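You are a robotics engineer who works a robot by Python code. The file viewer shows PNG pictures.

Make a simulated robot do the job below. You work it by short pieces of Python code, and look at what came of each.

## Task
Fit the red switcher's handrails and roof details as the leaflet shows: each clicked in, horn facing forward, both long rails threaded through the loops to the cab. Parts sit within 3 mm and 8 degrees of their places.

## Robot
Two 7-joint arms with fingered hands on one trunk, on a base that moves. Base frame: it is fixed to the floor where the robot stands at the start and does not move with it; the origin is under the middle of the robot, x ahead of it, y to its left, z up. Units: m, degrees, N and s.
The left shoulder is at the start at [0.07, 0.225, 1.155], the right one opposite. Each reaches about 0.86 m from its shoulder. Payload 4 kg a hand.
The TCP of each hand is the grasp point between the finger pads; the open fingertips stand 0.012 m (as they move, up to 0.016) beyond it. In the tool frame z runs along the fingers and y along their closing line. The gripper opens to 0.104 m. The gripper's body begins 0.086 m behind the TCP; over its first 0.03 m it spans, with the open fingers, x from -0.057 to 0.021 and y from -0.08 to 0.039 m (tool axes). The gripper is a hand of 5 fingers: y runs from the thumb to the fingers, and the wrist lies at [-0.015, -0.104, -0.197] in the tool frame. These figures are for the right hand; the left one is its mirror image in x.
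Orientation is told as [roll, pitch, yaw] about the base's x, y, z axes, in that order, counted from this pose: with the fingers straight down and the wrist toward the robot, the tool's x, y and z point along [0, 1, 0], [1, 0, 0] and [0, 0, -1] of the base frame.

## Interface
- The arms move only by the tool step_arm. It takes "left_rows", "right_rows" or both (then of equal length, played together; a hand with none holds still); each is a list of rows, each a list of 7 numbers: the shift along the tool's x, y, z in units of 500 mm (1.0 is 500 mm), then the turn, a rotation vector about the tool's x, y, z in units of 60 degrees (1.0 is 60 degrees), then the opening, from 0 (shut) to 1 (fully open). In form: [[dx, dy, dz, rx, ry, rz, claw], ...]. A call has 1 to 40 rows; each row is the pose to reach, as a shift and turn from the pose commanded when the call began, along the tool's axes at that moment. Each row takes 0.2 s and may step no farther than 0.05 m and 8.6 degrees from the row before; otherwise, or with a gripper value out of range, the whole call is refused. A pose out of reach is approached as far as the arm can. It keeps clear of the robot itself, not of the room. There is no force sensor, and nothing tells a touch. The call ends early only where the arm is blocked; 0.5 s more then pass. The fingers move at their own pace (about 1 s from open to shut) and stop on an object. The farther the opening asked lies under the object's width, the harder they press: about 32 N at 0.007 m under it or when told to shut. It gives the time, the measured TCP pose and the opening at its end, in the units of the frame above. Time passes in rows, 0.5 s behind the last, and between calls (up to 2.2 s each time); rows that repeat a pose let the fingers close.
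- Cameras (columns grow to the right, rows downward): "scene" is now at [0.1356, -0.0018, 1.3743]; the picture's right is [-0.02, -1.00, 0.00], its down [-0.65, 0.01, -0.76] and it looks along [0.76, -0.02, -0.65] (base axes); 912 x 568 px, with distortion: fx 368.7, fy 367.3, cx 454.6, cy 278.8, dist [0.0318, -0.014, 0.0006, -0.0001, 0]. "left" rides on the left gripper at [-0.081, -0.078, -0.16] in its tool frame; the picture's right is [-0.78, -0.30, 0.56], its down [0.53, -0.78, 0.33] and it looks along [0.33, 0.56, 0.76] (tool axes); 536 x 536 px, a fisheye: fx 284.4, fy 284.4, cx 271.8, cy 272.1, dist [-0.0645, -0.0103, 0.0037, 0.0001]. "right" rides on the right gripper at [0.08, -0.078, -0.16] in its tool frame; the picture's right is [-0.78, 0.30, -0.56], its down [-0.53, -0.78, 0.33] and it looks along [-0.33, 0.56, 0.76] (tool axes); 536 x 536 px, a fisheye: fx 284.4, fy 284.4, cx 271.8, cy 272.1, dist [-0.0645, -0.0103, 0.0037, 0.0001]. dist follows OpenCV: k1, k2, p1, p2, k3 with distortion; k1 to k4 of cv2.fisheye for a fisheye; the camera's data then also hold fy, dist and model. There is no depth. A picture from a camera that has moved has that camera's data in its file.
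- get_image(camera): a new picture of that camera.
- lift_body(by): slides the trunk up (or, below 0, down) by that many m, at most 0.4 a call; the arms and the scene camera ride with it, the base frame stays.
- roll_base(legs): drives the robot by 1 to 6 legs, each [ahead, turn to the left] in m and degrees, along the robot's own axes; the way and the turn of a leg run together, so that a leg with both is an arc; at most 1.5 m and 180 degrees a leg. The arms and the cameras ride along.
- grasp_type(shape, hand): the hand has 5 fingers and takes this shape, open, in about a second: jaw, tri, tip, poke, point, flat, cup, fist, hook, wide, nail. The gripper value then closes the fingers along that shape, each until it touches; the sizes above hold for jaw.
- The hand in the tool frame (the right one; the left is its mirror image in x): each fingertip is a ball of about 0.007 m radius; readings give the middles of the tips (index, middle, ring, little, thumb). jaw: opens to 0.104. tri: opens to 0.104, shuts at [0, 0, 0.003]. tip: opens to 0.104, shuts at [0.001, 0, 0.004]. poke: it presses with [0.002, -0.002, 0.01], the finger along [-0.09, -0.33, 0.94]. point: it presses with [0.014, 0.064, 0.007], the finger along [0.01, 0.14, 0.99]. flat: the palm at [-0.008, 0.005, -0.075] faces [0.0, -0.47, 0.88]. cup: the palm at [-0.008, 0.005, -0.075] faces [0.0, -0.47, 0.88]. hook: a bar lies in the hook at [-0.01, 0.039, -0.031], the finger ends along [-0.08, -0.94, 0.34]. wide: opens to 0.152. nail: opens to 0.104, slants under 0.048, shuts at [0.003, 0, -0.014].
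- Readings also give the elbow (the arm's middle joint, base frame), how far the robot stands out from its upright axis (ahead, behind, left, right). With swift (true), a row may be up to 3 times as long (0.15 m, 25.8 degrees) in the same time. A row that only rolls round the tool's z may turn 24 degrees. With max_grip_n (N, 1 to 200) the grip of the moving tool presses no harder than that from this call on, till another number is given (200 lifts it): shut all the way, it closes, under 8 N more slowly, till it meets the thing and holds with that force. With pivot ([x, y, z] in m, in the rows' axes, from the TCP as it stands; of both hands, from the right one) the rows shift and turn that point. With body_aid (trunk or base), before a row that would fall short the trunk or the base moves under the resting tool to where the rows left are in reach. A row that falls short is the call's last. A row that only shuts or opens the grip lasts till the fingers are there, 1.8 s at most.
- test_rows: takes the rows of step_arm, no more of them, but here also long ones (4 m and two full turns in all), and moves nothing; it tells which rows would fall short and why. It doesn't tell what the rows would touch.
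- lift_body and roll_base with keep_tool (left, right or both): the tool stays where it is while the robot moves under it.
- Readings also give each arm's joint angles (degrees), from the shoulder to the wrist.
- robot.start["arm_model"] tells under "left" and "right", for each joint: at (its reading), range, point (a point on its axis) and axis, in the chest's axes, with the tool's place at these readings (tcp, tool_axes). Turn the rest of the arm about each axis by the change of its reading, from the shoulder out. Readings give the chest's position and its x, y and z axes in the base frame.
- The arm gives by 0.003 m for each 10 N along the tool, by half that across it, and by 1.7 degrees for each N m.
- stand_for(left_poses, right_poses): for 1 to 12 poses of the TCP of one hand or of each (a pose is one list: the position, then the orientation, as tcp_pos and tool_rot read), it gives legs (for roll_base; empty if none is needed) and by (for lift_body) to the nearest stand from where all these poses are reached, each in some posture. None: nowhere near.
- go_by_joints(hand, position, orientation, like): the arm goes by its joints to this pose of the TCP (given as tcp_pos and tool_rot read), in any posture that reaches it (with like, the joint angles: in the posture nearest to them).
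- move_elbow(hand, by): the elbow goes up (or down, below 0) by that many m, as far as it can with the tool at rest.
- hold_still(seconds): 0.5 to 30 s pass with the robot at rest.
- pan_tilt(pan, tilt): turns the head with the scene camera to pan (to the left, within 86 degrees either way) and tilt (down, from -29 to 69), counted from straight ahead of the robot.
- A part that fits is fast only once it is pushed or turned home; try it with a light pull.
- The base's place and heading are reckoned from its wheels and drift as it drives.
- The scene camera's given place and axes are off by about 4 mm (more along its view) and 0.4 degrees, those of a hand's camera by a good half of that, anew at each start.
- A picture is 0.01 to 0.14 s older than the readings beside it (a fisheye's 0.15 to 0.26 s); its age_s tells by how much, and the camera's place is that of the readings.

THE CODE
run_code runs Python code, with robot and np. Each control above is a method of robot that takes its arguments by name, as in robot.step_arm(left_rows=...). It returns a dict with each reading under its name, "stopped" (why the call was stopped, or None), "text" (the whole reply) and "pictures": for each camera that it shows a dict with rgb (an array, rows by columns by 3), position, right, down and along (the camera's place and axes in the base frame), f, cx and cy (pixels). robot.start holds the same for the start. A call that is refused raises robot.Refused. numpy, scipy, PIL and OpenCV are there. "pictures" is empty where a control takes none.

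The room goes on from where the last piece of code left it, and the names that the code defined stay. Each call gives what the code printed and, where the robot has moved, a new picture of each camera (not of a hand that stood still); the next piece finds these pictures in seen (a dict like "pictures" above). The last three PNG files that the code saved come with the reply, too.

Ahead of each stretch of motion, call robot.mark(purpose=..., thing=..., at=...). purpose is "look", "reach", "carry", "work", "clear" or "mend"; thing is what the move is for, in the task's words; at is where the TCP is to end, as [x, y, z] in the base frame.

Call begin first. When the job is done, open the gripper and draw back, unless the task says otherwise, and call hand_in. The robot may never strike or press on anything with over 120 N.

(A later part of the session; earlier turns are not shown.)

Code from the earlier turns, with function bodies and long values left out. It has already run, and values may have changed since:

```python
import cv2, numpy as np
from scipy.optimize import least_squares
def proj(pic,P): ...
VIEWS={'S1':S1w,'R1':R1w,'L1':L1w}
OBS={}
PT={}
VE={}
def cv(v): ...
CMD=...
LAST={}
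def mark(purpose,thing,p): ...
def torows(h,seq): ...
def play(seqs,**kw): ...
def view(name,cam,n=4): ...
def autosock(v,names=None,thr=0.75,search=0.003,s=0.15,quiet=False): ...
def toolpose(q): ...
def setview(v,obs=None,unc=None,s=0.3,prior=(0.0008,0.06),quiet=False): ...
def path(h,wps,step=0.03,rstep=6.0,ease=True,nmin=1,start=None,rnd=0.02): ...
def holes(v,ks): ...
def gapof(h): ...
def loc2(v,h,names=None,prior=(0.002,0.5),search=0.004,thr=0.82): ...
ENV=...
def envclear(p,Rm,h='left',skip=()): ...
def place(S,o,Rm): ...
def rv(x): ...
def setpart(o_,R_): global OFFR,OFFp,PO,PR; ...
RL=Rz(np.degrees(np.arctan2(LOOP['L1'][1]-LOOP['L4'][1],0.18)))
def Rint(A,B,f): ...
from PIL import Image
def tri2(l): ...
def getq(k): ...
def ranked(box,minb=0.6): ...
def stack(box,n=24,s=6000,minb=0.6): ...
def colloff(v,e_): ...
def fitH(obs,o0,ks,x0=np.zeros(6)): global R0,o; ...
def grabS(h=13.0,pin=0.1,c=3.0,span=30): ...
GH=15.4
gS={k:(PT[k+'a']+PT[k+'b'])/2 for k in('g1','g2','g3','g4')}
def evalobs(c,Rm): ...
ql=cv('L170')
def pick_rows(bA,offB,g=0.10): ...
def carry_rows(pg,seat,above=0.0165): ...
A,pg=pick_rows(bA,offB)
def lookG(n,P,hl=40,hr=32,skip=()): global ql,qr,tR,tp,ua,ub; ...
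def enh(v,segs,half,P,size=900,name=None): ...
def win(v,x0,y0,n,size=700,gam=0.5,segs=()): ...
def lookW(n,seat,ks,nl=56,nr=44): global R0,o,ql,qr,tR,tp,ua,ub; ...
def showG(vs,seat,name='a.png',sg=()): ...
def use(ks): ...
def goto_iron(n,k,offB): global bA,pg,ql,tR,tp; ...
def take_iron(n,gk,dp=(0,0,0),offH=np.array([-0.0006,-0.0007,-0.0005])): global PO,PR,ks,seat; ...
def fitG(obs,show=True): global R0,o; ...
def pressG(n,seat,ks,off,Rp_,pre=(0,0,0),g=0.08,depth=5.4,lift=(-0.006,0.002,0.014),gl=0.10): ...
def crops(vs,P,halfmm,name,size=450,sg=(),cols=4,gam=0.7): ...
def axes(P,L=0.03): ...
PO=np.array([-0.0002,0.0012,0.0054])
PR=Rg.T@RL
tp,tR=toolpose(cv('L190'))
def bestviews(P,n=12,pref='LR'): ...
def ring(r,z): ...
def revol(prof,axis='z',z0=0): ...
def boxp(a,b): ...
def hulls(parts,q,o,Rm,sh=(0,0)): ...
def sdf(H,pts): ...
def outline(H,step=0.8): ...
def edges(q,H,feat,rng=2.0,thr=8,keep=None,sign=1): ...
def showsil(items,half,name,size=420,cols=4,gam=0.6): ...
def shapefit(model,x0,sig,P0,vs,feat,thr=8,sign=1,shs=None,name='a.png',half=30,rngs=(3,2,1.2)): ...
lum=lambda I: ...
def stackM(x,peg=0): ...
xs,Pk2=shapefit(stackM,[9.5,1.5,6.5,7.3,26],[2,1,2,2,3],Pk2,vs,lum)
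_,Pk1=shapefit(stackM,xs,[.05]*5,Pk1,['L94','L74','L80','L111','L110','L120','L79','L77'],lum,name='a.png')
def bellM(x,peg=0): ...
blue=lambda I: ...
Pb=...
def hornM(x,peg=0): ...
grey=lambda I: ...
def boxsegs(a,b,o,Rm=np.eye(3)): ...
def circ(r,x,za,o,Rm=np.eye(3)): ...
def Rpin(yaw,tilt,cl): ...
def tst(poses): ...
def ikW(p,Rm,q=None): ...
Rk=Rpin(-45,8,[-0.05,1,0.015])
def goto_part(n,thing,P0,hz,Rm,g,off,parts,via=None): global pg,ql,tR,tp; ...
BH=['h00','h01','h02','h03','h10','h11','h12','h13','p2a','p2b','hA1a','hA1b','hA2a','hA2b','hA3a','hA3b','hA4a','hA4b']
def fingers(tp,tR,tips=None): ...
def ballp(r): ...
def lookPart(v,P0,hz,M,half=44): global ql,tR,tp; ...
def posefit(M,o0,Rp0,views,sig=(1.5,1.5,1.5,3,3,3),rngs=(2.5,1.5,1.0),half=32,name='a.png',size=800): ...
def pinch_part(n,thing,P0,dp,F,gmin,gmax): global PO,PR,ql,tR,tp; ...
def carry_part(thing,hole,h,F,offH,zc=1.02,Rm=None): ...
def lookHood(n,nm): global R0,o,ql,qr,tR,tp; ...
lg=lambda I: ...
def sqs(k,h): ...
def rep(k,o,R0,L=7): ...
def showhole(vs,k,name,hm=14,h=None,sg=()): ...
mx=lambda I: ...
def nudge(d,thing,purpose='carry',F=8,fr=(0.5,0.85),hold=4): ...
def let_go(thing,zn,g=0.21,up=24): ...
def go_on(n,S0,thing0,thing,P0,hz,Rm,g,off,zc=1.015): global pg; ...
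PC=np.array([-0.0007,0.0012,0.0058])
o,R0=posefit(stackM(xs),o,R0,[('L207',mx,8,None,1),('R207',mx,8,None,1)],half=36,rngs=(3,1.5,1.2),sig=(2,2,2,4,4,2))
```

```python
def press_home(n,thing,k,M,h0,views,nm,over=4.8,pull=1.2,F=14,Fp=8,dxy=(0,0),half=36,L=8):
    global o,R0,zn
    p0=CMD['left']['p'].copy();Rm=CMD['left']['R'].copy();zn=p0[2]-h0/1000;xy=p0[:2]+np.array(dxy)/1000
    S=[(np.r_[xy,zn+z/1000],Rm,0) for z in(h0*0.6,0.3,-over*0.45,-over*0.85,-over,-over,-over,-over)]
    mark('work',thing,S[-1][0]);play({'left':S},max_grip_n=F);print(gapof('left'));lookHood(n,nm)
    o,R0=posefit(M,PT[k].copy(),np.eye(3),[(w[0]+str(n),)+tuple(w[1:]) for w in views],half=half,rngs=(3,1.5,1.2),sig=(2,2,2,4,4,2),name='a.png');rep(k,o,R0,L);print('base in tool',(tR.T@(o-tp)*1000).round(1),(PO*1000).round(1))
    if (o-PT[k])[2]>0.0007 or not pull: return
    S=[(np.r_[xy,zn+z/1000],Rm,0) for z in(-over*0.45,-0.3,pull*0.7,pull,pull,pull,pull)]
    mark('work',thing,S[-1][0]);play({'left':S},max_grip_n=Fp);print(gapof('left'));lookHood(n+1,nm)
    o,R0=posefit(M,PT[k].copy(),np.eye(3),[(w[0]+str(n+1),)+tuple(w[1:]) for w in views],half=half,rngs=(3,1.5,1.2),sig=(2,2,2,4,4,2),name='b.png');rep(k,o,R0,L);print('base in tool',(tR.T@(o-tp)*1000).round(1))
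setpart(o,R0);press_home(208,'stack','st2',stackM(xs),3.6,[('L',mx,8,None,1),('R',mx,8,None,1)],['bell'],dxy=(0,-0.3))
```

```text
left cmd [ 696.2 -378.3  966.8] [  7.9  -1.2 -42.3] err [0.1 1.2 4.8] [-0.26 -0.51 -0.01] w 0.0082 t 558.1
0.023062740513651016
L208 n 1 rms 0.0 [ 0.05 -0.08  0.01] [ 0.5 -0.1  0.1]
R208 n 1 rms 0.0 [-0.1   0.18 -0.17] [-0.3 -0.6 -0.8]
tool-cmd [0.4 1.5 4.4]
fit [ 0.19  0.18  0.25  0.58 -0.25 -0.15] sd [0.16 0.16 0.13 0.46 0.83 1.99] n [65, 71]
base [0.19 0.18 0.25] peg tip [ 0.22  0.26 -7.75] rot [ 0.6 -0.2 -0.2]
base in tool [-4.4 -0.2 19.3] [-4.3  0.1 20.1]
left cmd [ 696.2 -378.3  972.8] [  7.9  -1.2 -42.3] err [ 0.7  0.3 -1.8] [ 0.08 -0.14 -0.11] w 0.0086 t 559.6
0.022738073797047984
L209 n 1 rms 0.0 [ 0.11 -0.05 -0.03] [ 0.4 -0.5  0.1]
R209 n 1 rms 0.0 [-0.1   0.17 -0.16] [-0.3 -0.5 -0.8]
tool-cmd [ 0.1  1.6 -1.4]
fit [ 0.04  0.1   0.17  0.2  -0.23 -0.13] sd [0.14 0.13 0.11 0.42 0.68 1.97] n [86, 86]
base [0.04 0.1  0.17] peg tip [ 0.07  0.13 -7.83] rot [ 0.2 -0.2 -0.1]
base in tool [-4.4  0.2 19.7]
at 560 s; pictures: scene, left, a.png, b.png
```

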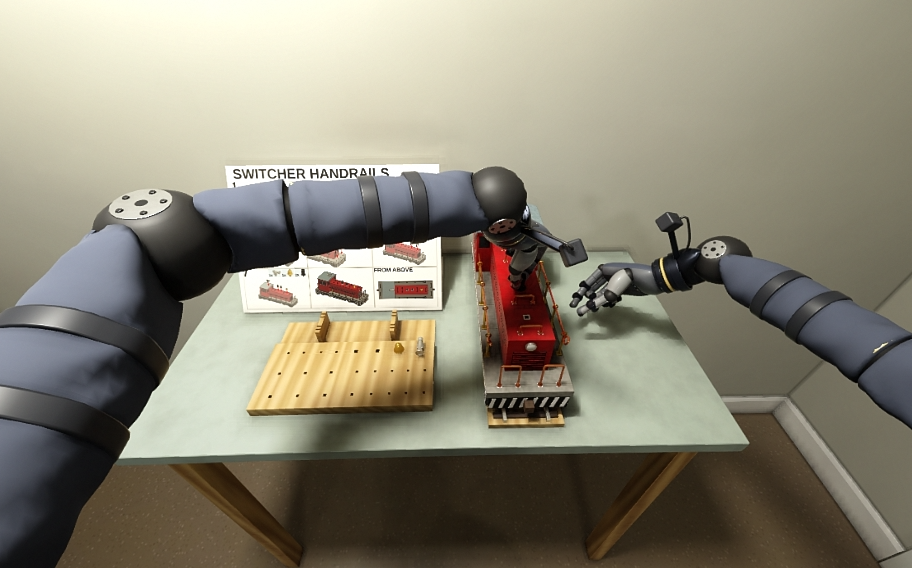

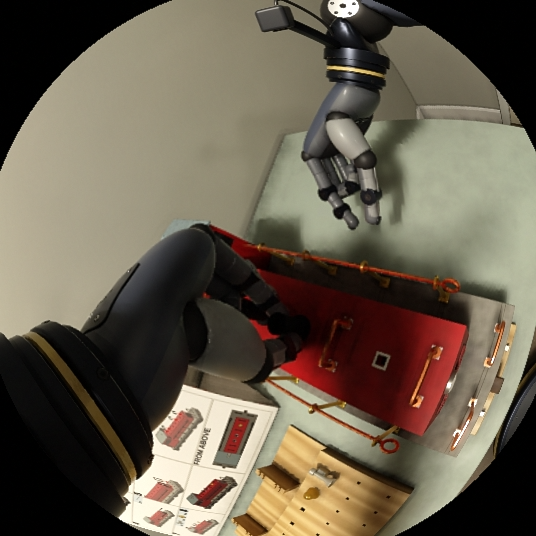

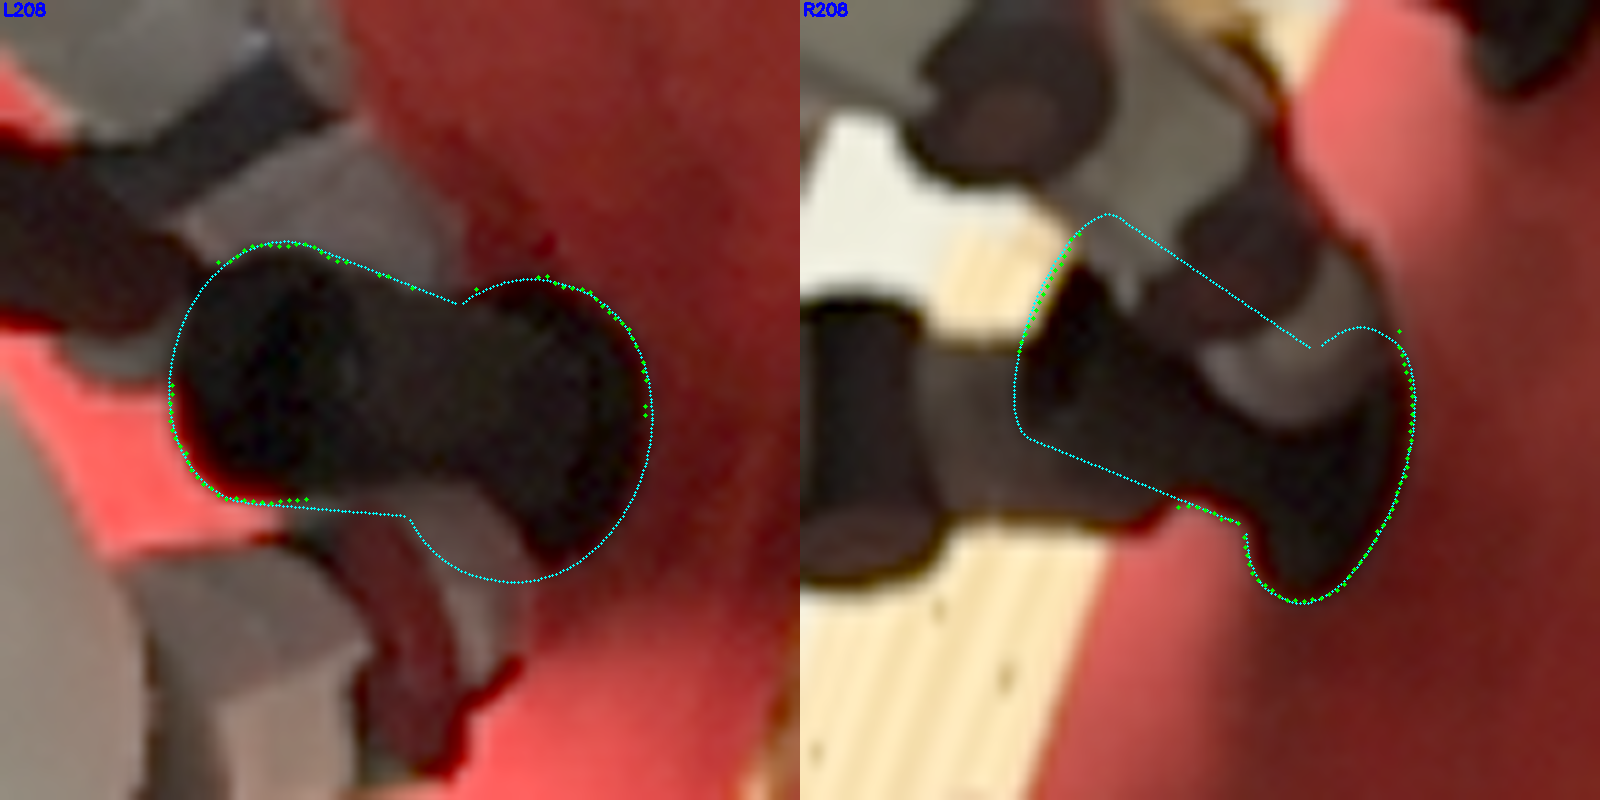

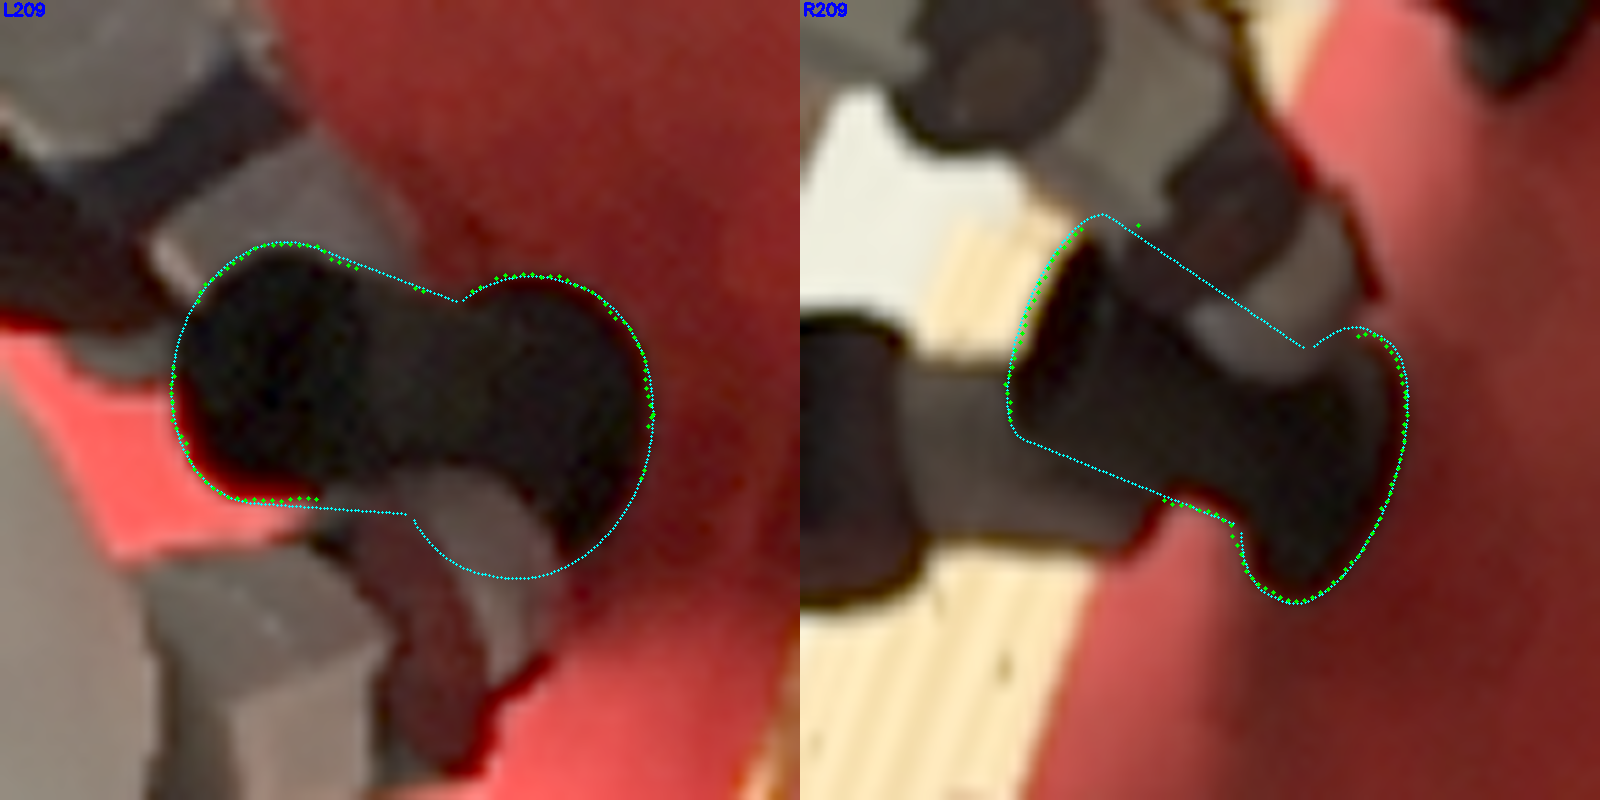

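```python
use(['st2']);ENV['st2']=(PT['st2']-[0.009,0.009,0],PT['st2']+[0.009,0.009,0.026])
xb=np.array([9.7,9.4,7.6,7.15,6.45,4.8,1.95,1.3,19.9,22.5])
PT['hk1']=Pk1.copy();PT['hk2']=Pk2.copy();BH2=BH+['hk1','hk2']
go_on(210,let_go('stack',0.9714),'stack','bell',Pb,11.3,Rk,0.22,np.array([-0.0005,0.0003,-0.0010]));lookPart('L210',Pb,11.3,bellM(xb))
def zeq(v,k,M,feat=None,thr=8,name='b.png',R_=np.eye(3),sign=1):
    q=cv(v);x=np.zeros(2)
    for rng in(2,1.2):
        E=edges(q,hulls(M,q,PT[k]+[x[0]/1000,0,x[1]/1000],R_),feat or mx,rng,thr,sign=sign)
        x=least_squares(lambda y:sdf(hulls(M,q,PT[k]+[(y[0]-10)/1000,0,(y[1]-10)/1000],R_),E)/0.7,x+10,diff_step=3e-3,loss='cauchy').x-10
    print(v,k,'du,dz',x.round(2));return (v,hulls(M,q,PT[k]+[x[0]/1000,0,x[1]/1000],R_),E)
qr=loc2('R210','right',names=['bell'],thr=0.75);showsil([zeq('R210',k,stackM(xs)) for k in('st1','st2')],30,'b.png',size=600,cols=2)
```

```text
[(25, 'st2'), (55, 'st2'), (51, 'stL'), (53, 'stL'), (66, 'stL'), (77, 'stL'), (67, 'board'), (39, 'board'), (28, 'board'), (18, 'board'), (11, 'board'), (7, 'board')] [[1.0, -40.0, 90.0], [0.0, -20.0, 61.0], [0.0, 0.0, 32.0], [0.0, 0.0, 21.0]]
left cmd [ 696.2 -377.3  995.4] [  7.9  -1.2 -42.3] err [-0.2  1.  -0.8] [ 0.08 -0.14 -0.01] w 0.021 t 562.0
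left cmd [ 673.5 -163.4  835.3] [  7.9  -1.2 -42.3] err [0.6 1.7 0.4] [ 0.08 -0.14 -0.01] w 0.0209 t 565.0
[[-0.0001, 0.0176, 0.0043], [0.0098, -0.0038, -0.0479], [0.0249, -0.0068, -0.0558], [0.0365, -0.0076, -0.0611], [-0.0004, -0.0195, 0.0026]]
h00 None h01 None h02 [0.59 1.25] h03 [0.68 1.61] h10 None h11 [0.28 0.91] h12 [0.41 1.14] h13 [0.46 1.28] p2a [0.1  0.89] p2b [0.23 1.03] hA1a [0.23 2.41] hA1b [0.77 2.51] hA2a [0.92 2.2 ] hA2b [0.67 1.62] hA3a [0.28 1.79] hA3b [0.23 1.77] hA4a [0.52 1.76] hA4b [0.48 1.63] 
L210 n 15 rms 0.19 [-0.32  0.12  0.11] [ 1.6 -1.9 -0.2]
tool-cmd [-0.2  1.1 -0.9] part in tool [-1.5  1.6  5.8] tips rel part [[14.1, -10.9, 11.3], [-13.7, 13.7, 12.2]]
R210 n 1 rms 0.0 [-0.1   0.17 -0.16] [-0.3 -0.5 -0.7]
R210 st1 du,dz [-0.1  0.2]
R210 st2 du,dz [-0.06  0.29]
at 565 s; pictures: scene, left, a.png, b.png
```

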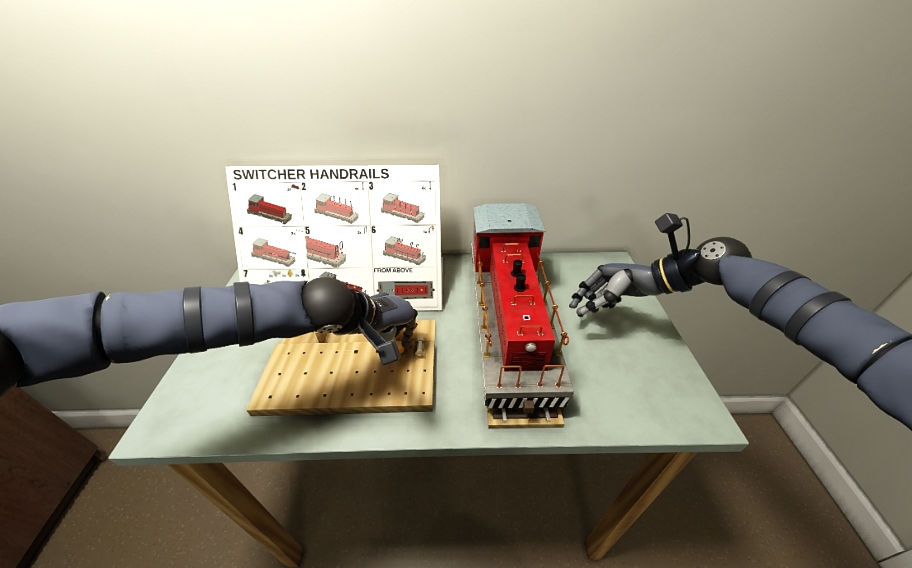

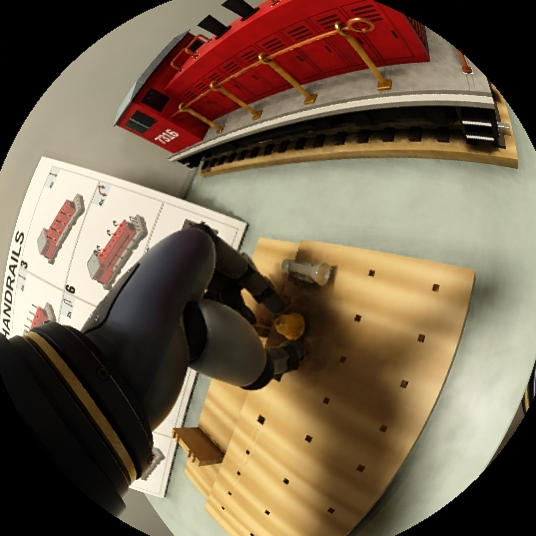

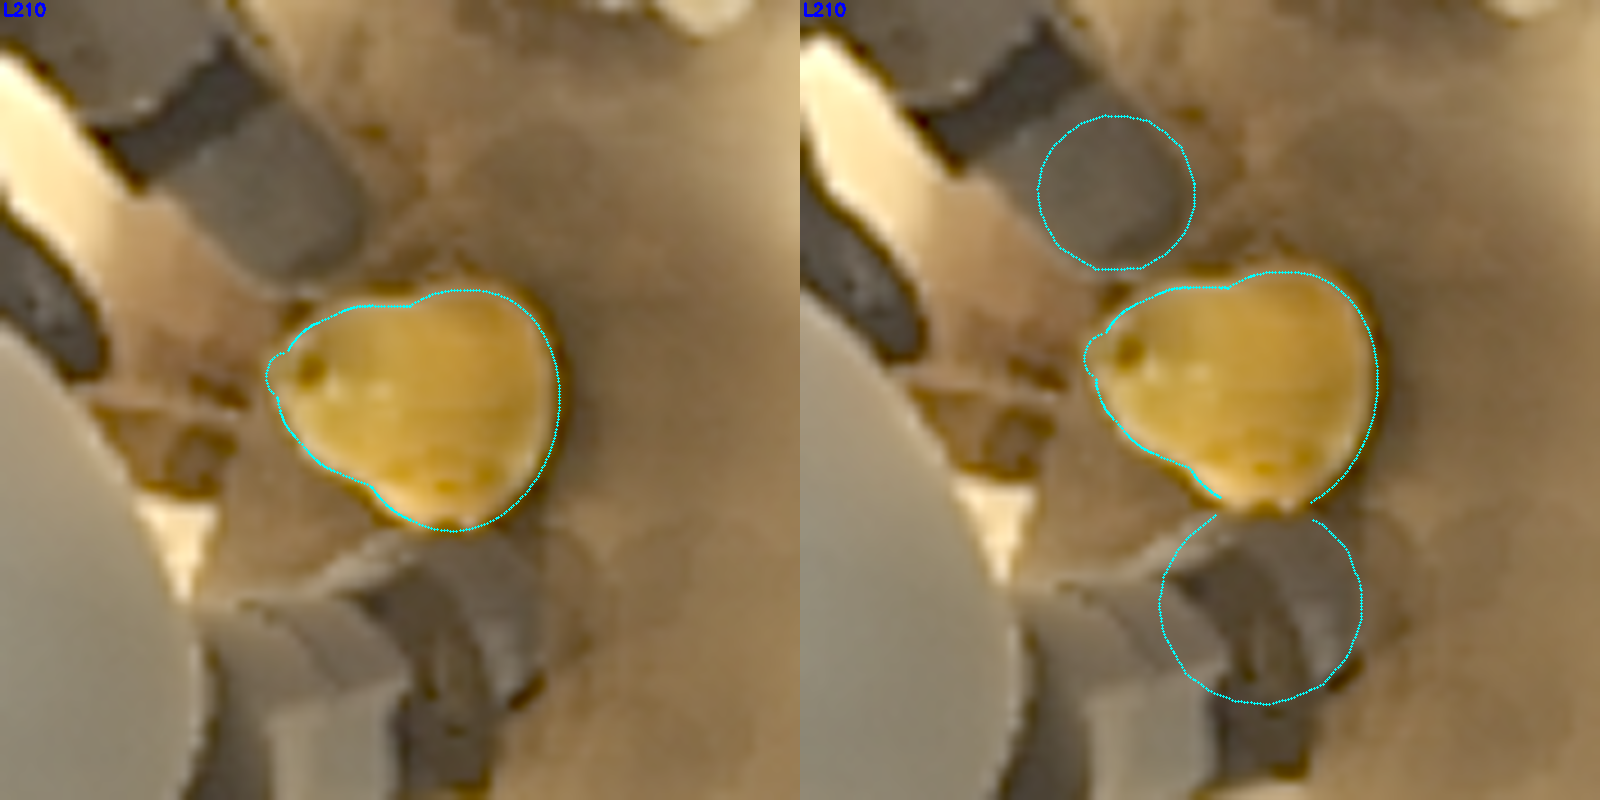

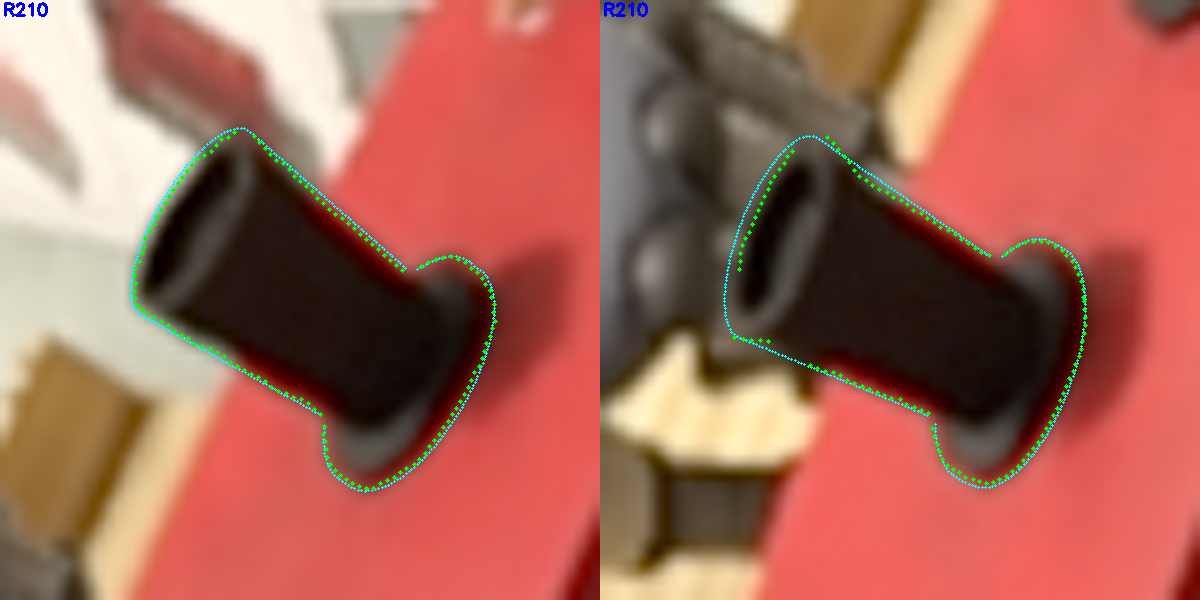

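```python
yel=lambda I:-(I[...,1]-I[...,2])
if pinch_part(211,'bell',Pb,Rk@[-0.0006,0.0006,0],6,0.022,0.033):
    showsil([('L211',hulls(bellM(xb),ql,Pb,np.eye(3)),[])],44,'c.png',size=700,cols=1,gam=0.45)
    carry_part('bell',PT['bell'],15,6,np.array([-0.0007,0.0002,0.0006]));lookHood(212,['bell'])
    print(((o-PT['bell'])*1000).round(1));showsil([(v,hulls(bellM(xb,8),cv(v),o,R0),[]) for v in('L212','R212')],40,'a.png',size=800,cols=2,gam=0.5);showhole(['L212','R212'],'bell','b.png')
```

```text
left cmd [ 673.5 -164.2  835.2] [  7.9  -1.2 -42.3] err [-0.7  1.6 -0.4] [ 0.08 -0.14 -0.01] w 0.0097 t 566.8
gap 0.02667976761517986 [[-0.0009, 0.0121, 0.0043], [0.0099, -0.0038, -0.0556], [0.0249, -0.006, -0.0623], [0.0364, -0.0069, -0.0673], [0.0007, -0.0145, 0.003]]
h01 None h02 [-0.04 -0.22] h03 [-0.22 -0.06] h10 None h11 [-0.11 -0.4 ] h12 [-0.21 -0.36] h13 [-0.3  -0.41] p2a [-0.03 -0.35] p2b [-0.06 -0.36] hA1a [-1.04  0.62] hA1b [-0.9   0.62] hA2a [-0.7   0.38] hA2b [-0.82  0.11] hA3a [-0.91  0.15] hA3b [-0.83 -0.38] hA4a [-1.01  0.25] hA4b [-0.95  0.02] 
L211 n 15 rms 0.2 [-0.39  0.    0.25] [-0.  -1.6 -0.4]
tool-cmd [-0.2  0.7 -0.6] base in tool [-2.2  0.5 17.3]
[(45, 0), (56, 12), (76, 31), (90, 56), (86, 84), (71, 74), (63, 55), (66, 55), (46, 38), (34, 26), (24, 16), (20, 8), (18, 4)]
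left cmd [ 627.6 -378.1  983. ] [  7.9  -1.2 -42.3] err [-0.4  0.7 -0.2] [ 0.08 -0.14 -0.01] w 0.0096 t 570.9
gap 0.02667976761517986 [[-0.0009, 0.0121, 0.0043], [0.0086, -0.004, -0.0544], [0.0252, -0.0053, -0.0602], [0.0364, -0.0069, -0.0673], [0.0007, -0.0145, 0.003]]
Traceback (most recent call last):
  File "code81", line 8, in loc2
    autosock(v,names,thr=thr,search=search,quiet=True);setview(v,prior=prior,quiet=True)
                                                       ~~~~~~~^^^^^^^^^^^^^^^^^^^^^^^^^^
  File "code23", line 8, in setview
    r=least_squares(f,np.zeros(6),x_scale=1e-3,loss='soft_l1',f_scale=2);VE[v]=r.x
  File "code23", line 7, in f
    def f(e): return np.r_[((proj(corrected(pic,CC[pic['cam']],e),P)-uv)/sg[:,None]).ravel(),e[:3]/np.radians(prior[1]),e[3:]/prior[0]]
                             ~~~~^^^^^^^^^^^^^^^^^^^^^^^^^^^^^^^^^^^
  File "code2", line 7, in proj
    Q=(P-pic['position'])@camR(pic)
       ~^~~~~~~~~~~~~~~~
ValueError: operands could not be broadcast together with shapes (1,0) (3,)
at 571 s; pictures: scene, left, c.png
```

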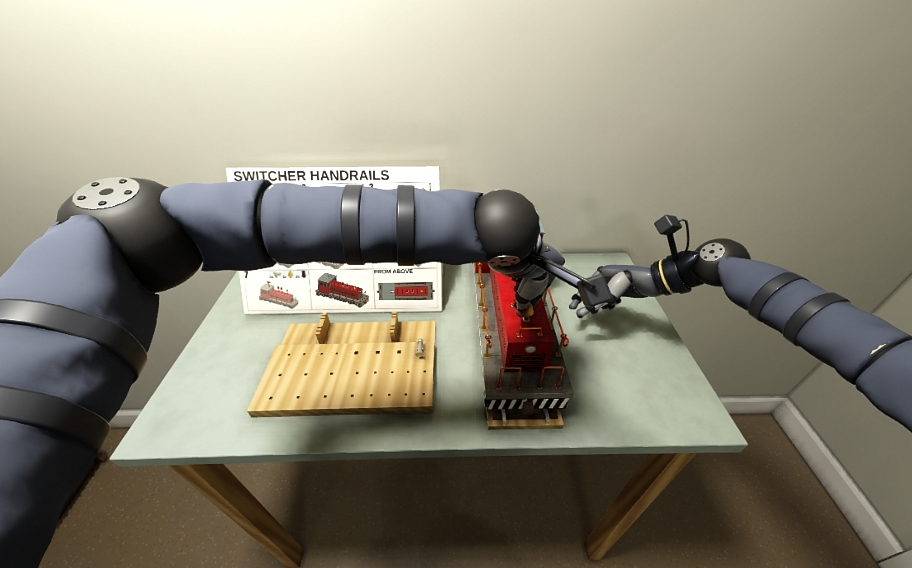

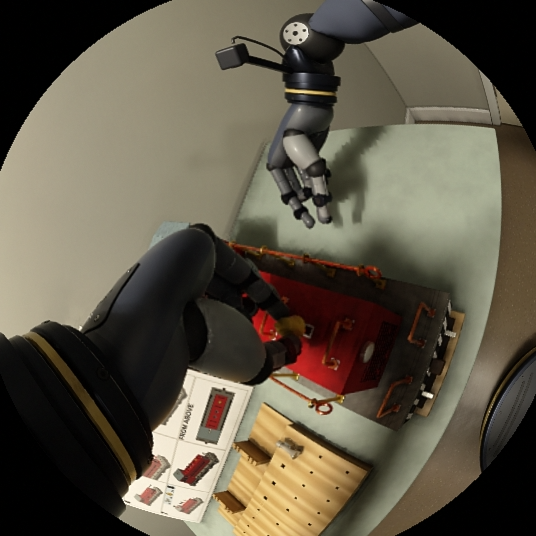

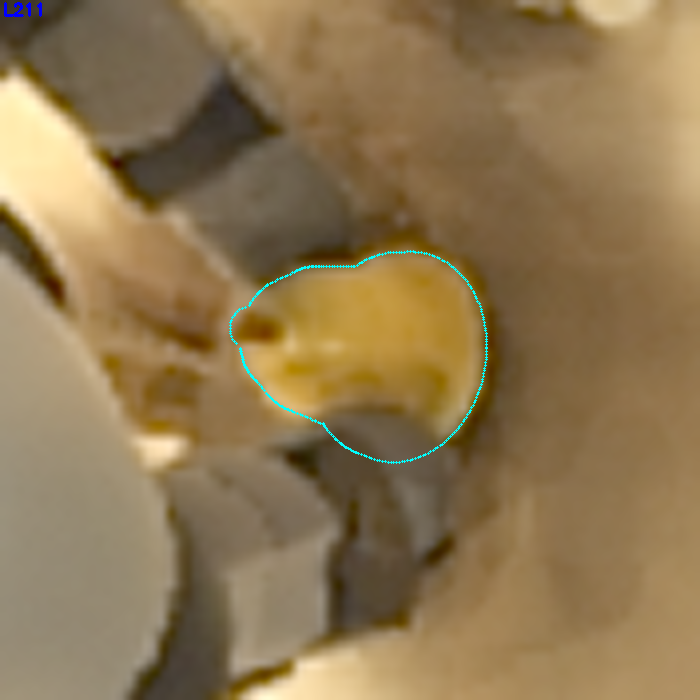

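```python
def lookHood(n,nm=None):
    global ql,qr,tp,tR,o,R0
    if 'L%d'%n not in VIEWS: view('L%d'%n,'left',6)
    view('R%d'%n,'right',6);VE['R%d'%n]=VE['R210'].copy();print('R moved',((VIEWS['R%d'%n]['position']-VIEWS['R210']['position'])*1000).round(2),end=' ')
    if nm:
        autosock('L%d'%n,nm,thr=0.75,search=0.004,quiet=True)
        if any(w=='L%d'%n for w,k in OBS): setview('L%d'%n,prior=(0.002,0.3))
    ql=cv('L%d'%n);qr=cv('R%d'%n);tp,tR=toolpose(ql);print('tool-cmd',((tp-CMD['left']['p'])*1000).round(1));o=tp+tR@PO;R0=tR@PR
lookHood(212);print(((o-PT['bell'])*1000).round(1));showsil([(v,hulls(bellM(xb,8),cv(v),o,R0),[]) for v in('L212','R212')],40,'a.png',size=800,cols=2,gam=0.5)
sg=sqs('bell',0.005)+place(grabS(GH),gS['g4']+[0,0,GH/1000],RL)+place(grabS(GH),gS['g3']+[0,0,GH/1000],RL)
uu=crops(['L212','R212'],PT['bell'],42,'b.png',size=900,sg=sg,cols=2,gam=0.5)
```

```text
R moved [ 0.06 -0.22  0.  ] tool-cmd [-0.2  1.5 -0.3]
[ 0.5  1.3 14.1]
at 571 s; pictures: a.png, b.png
```

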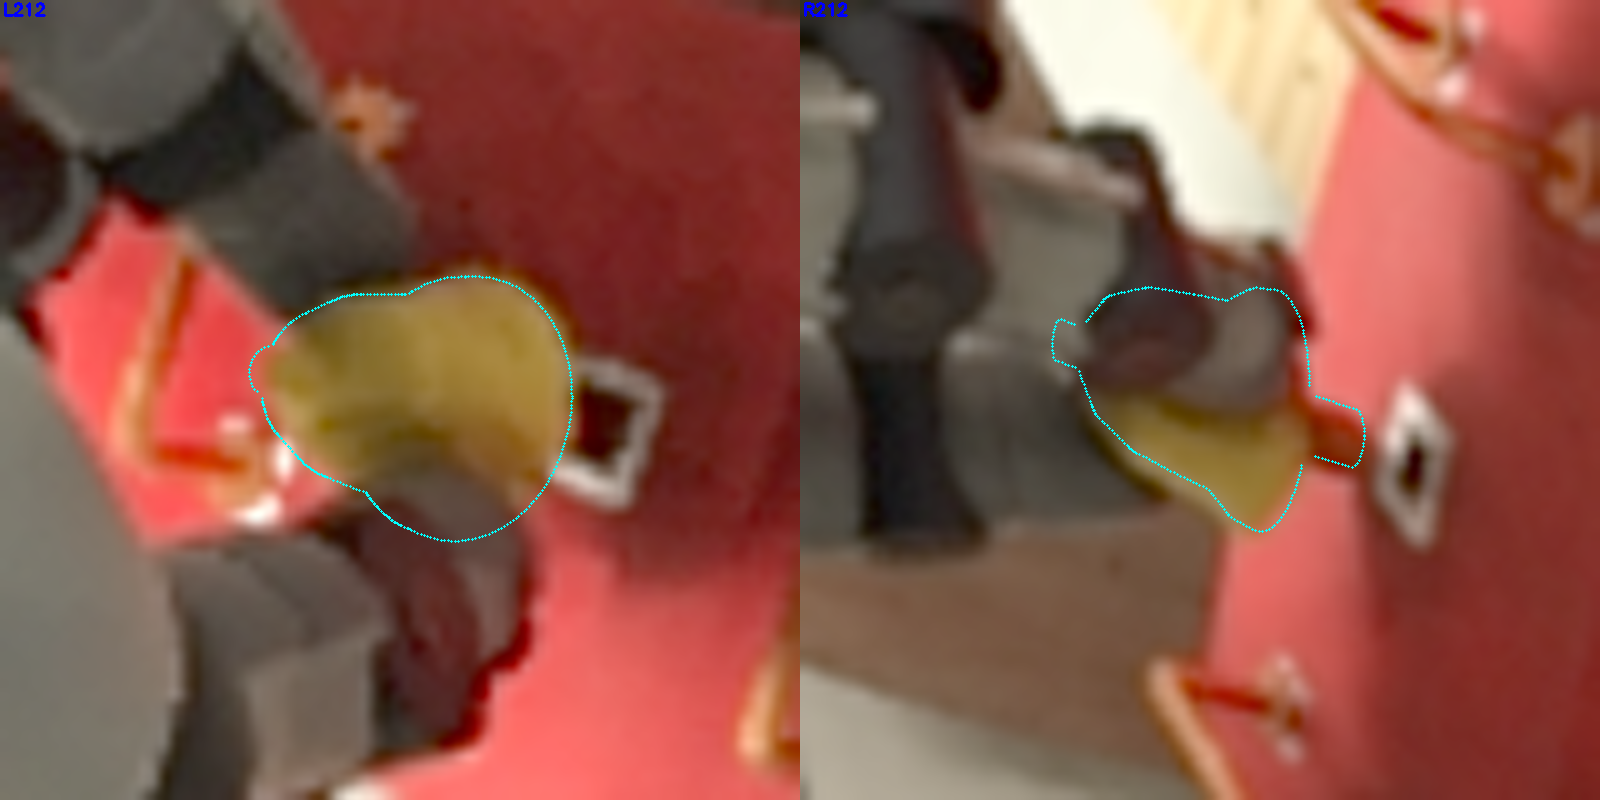

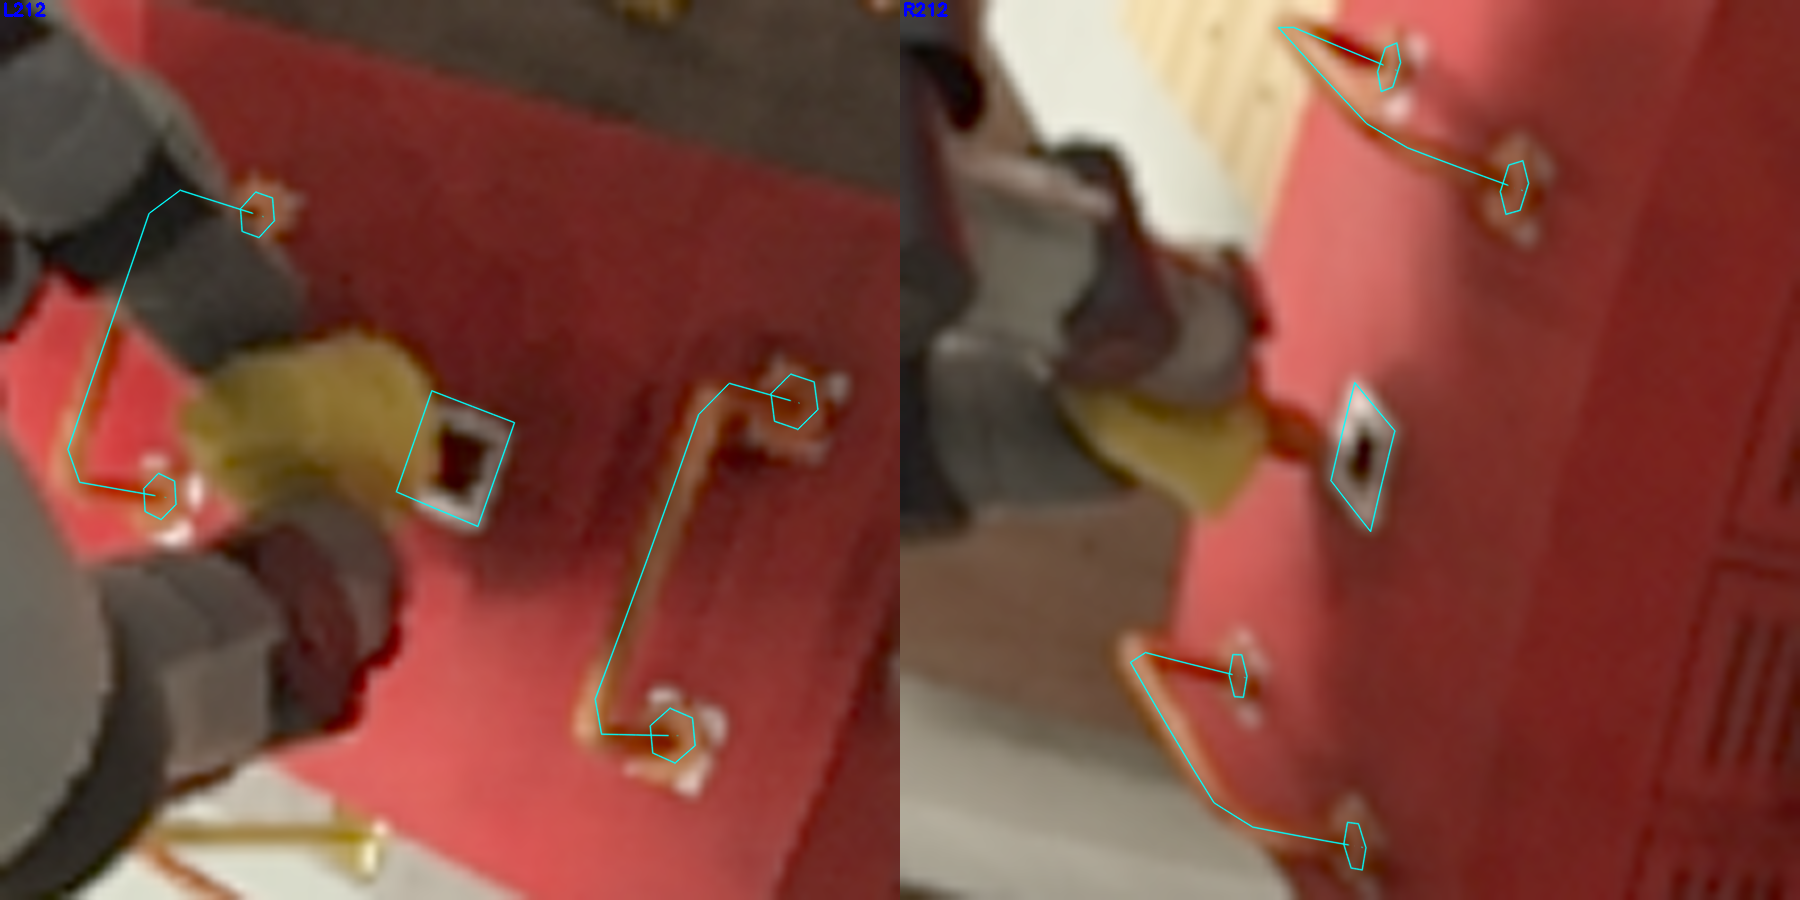

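```python
setview('L212',{'bell':(455,462),'g4a':(676,741),'g4b':(796,410)},uu['L212'],s=0.4,prior=(0.002,0.3));ql=cv('L212');tp,tR=toolpose(ql);print('tool-cmd',((tp-CMD['left']['p'])*1000).round(1));o=tp+tR@PO;R0=tR@PR
def away(v,marg=1.5):
    q=cv(v);F=fingers(tp,tR);Hh=[]
    for f,r,ex_ in((F[0],7.0,[-0.001,0.012,-0.016]),(F[1],8.0,[0,-0.013,-0.016])):
        if np.linalg.norm(f-q['position'])<np.linalg.norm(o+[0,0,0.011]-q['position']): Hh.append(cv2.convexHull(proj(q,np.r_[f+ballp(r)/1000,f+tR@ex_+ballp(r+1.5)/1000]).astype(np.float32)))
    return lambda P,K:sdf(Hh,P)<-marg if Hh else np.ones(len(P),bool)
yel=lambda I:-200*(I[...,1]-I[...,2])/(I.mean(2)+40)
o,R0=posefit(bellM(xb,8),o,R0,[('L212',yel,8,away('L212'),1),('R212',yel,8,away('R212'),1)],half=30,rngs=(2.5,1.5,1.2),sig=(2,2,2,3,3,3));rep('bell',o,R0,8)
im1,ub=win('R212',*(proj(qr,PT['bell']+[0,0,0.008])[0].astype(int)-16),32,800,segs=[(o+R0@[a/1000,0,0],o+R0@[a/1000,0,-0.008],0) for a in(-2.4,2.4)]+sqs('bell',0.005));im2,_=win('R212',*(proj(qr,PT['bell']+[0,0,0.008])[0].astype(int)-16),32,800);Image.fromarray(np.hstack([im2,im1])).save('b.png')
```

```text
L212 n 3 rms 0.11 [ 0.   -0.02 -0.03] [-0.2 -0.5  0.5]
tool-cmd [-0.4  1.   0.2]
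fit [ 0.33 -0.72  0.02 -1.06 -5.27 -0.74] sd [0.16 0.15 0.19 0.92 0.86 3.2 ] n [113, 40]
base [ 0.69 -0.   14.59] peg tip [ 1.44 -0.21  6.63] rot [-1.4 -5.4 -0.9]
at 571 s; pictures: a.png, b.png
```

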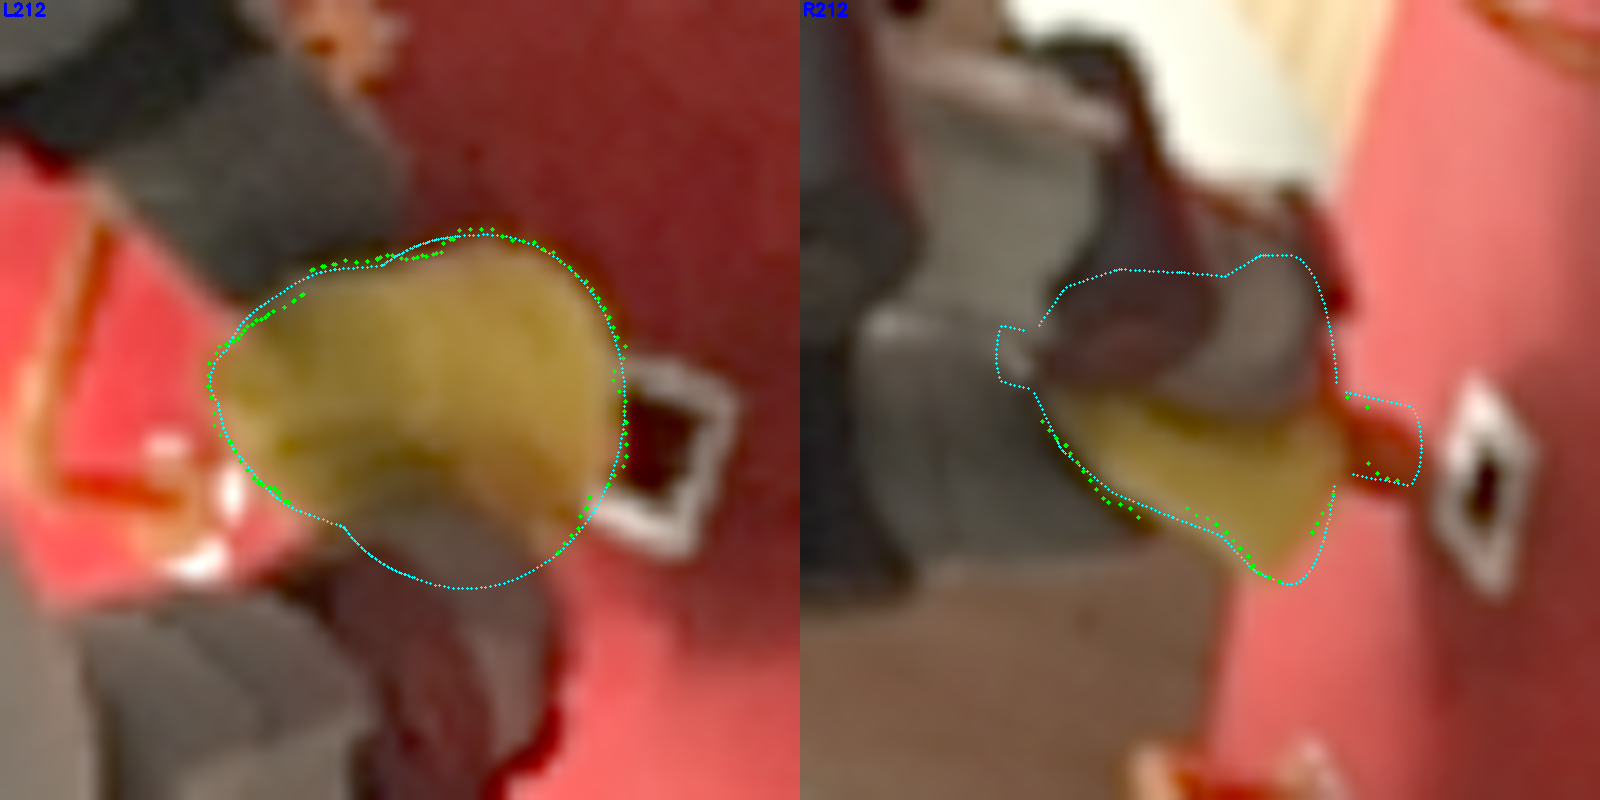

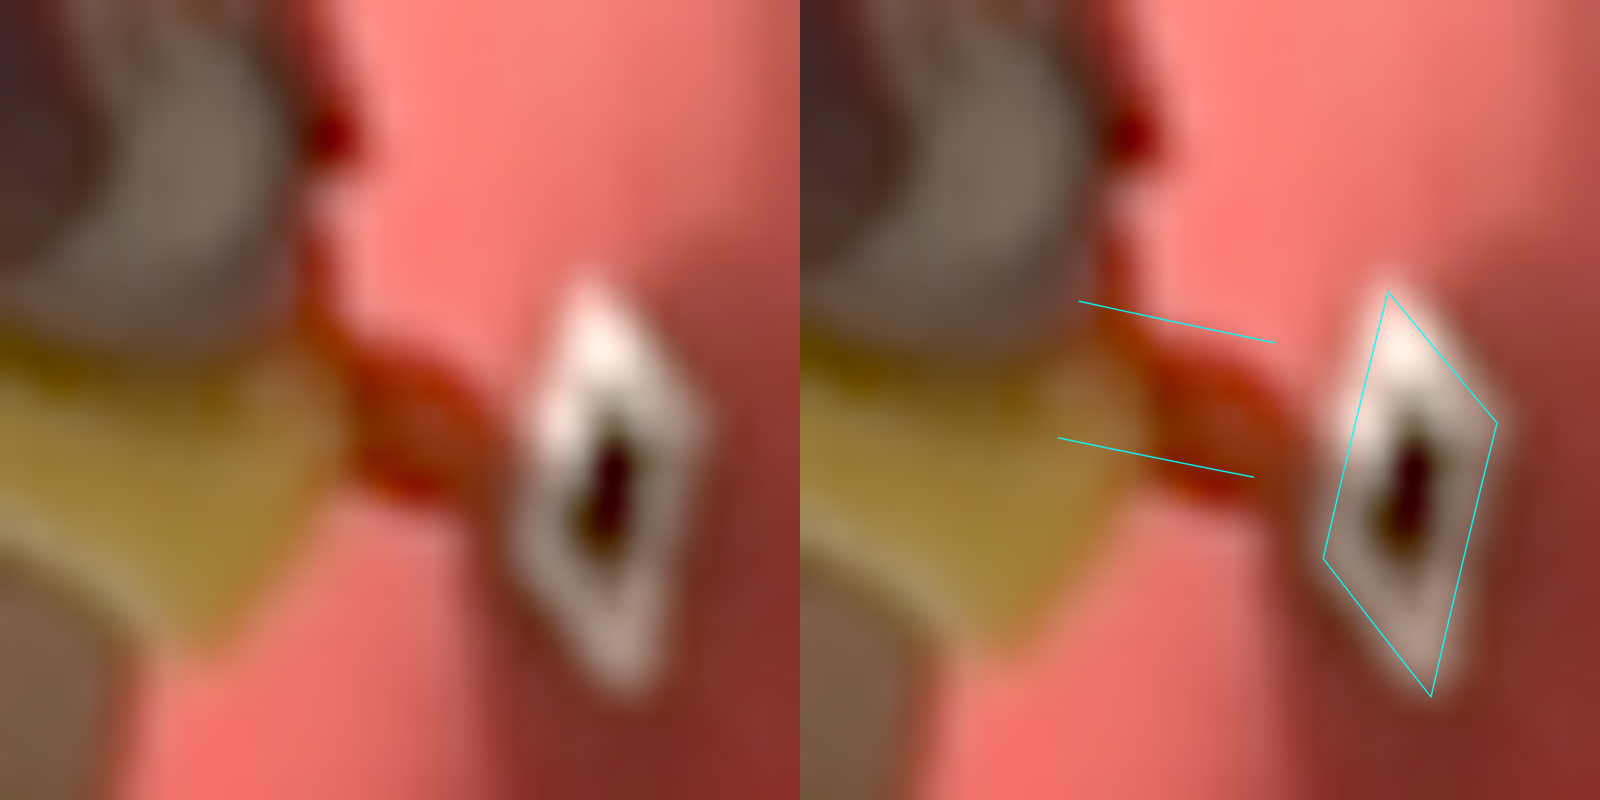

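```python
def posefit(M,o0,Rp0,views,sig=(1.5,1.5,1.5,3,3,3),rngs=(2.5,1.5,1.0),half=32,name='a.png',size=800):
    x=np.zeros(6);P=lambda x:(o0+x[:3]/1000,rv(x[3:])@Rp0);qs=[cv(w[0]) for w in views]
    for rng in rngs:
        Es=[edges(q,hulls(M,q,*P(x)),feat,rng,thr,keep=keep,sign=sg_) for q,(v,feat,thr,keep,sg_) in zip(qs,views)]
        def f(y):
            e=np.concatenate([sdf(hulls(M,q,*P(y-10)),E)/0.7 for q,E in zip(qs,Es) if len(E)]);return np.r_[np.sign(e)*np.sqrt(np.log1p(e*e))*0.6,(y-10)/np.array(sig)]
        r_=least_squares(f,x+10,diff_step=3e-3,max_nfev=12);x=r_.x-10
    print('fit',x.round(2),'sd',np.sqrt(np.diag(np.linalg.inv(r_.jac.T@r_.jac))).round(2),'n',[len(E) for E in Es])
    vs=list(dict.fromkeys(w[0] for w in views))
    showsil([(v,hulls(M,cv(v),*P(x)),np.vstack([E.reshape(-1,2) for w,E in zip(views,Es) if w[0]==v])) for v in vs],half,name,size=size,cols=len(vs),gam=0.5);return P(x)
grn=lambda I:I[...,1]
Mb=bellM(xb,8);nb=len(Mb)-1
def bviews(n,peg=True):
    aL,aR=away('L%d'%n),away('R%d'%n)
    return [('L%d'%n,lambda I:-I[...,1],5,aL,1),('R%d'%n,yel,8,lambda P,K:aR(P,K)&(K<nb),1)]+([('R%d'%n,lum,6,lambda P,K:K==nb,1)] if peg else [])
o=tp+tR@PO;R0=tR@PR;o,R0=posefit(Mb,o,R0,bviews(212),half=30,rngs=(2,1.5,1.2),sig=(2,2,2,2,2,2));rep('bell',o,R0,8)
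```

```text
fit [-0.32 -0.13  0.32 -0.11 -0.65  0.01] sd [0.21 0.18 0.26 1.   0.98 1.99] n [103, 33, 14]
base [ 0.03  0.59 14.89] peg tip [0.14 0.52 6.89] rot [-0.5 -0.7 -0.1]
at 571 s; pictures: a.png
```

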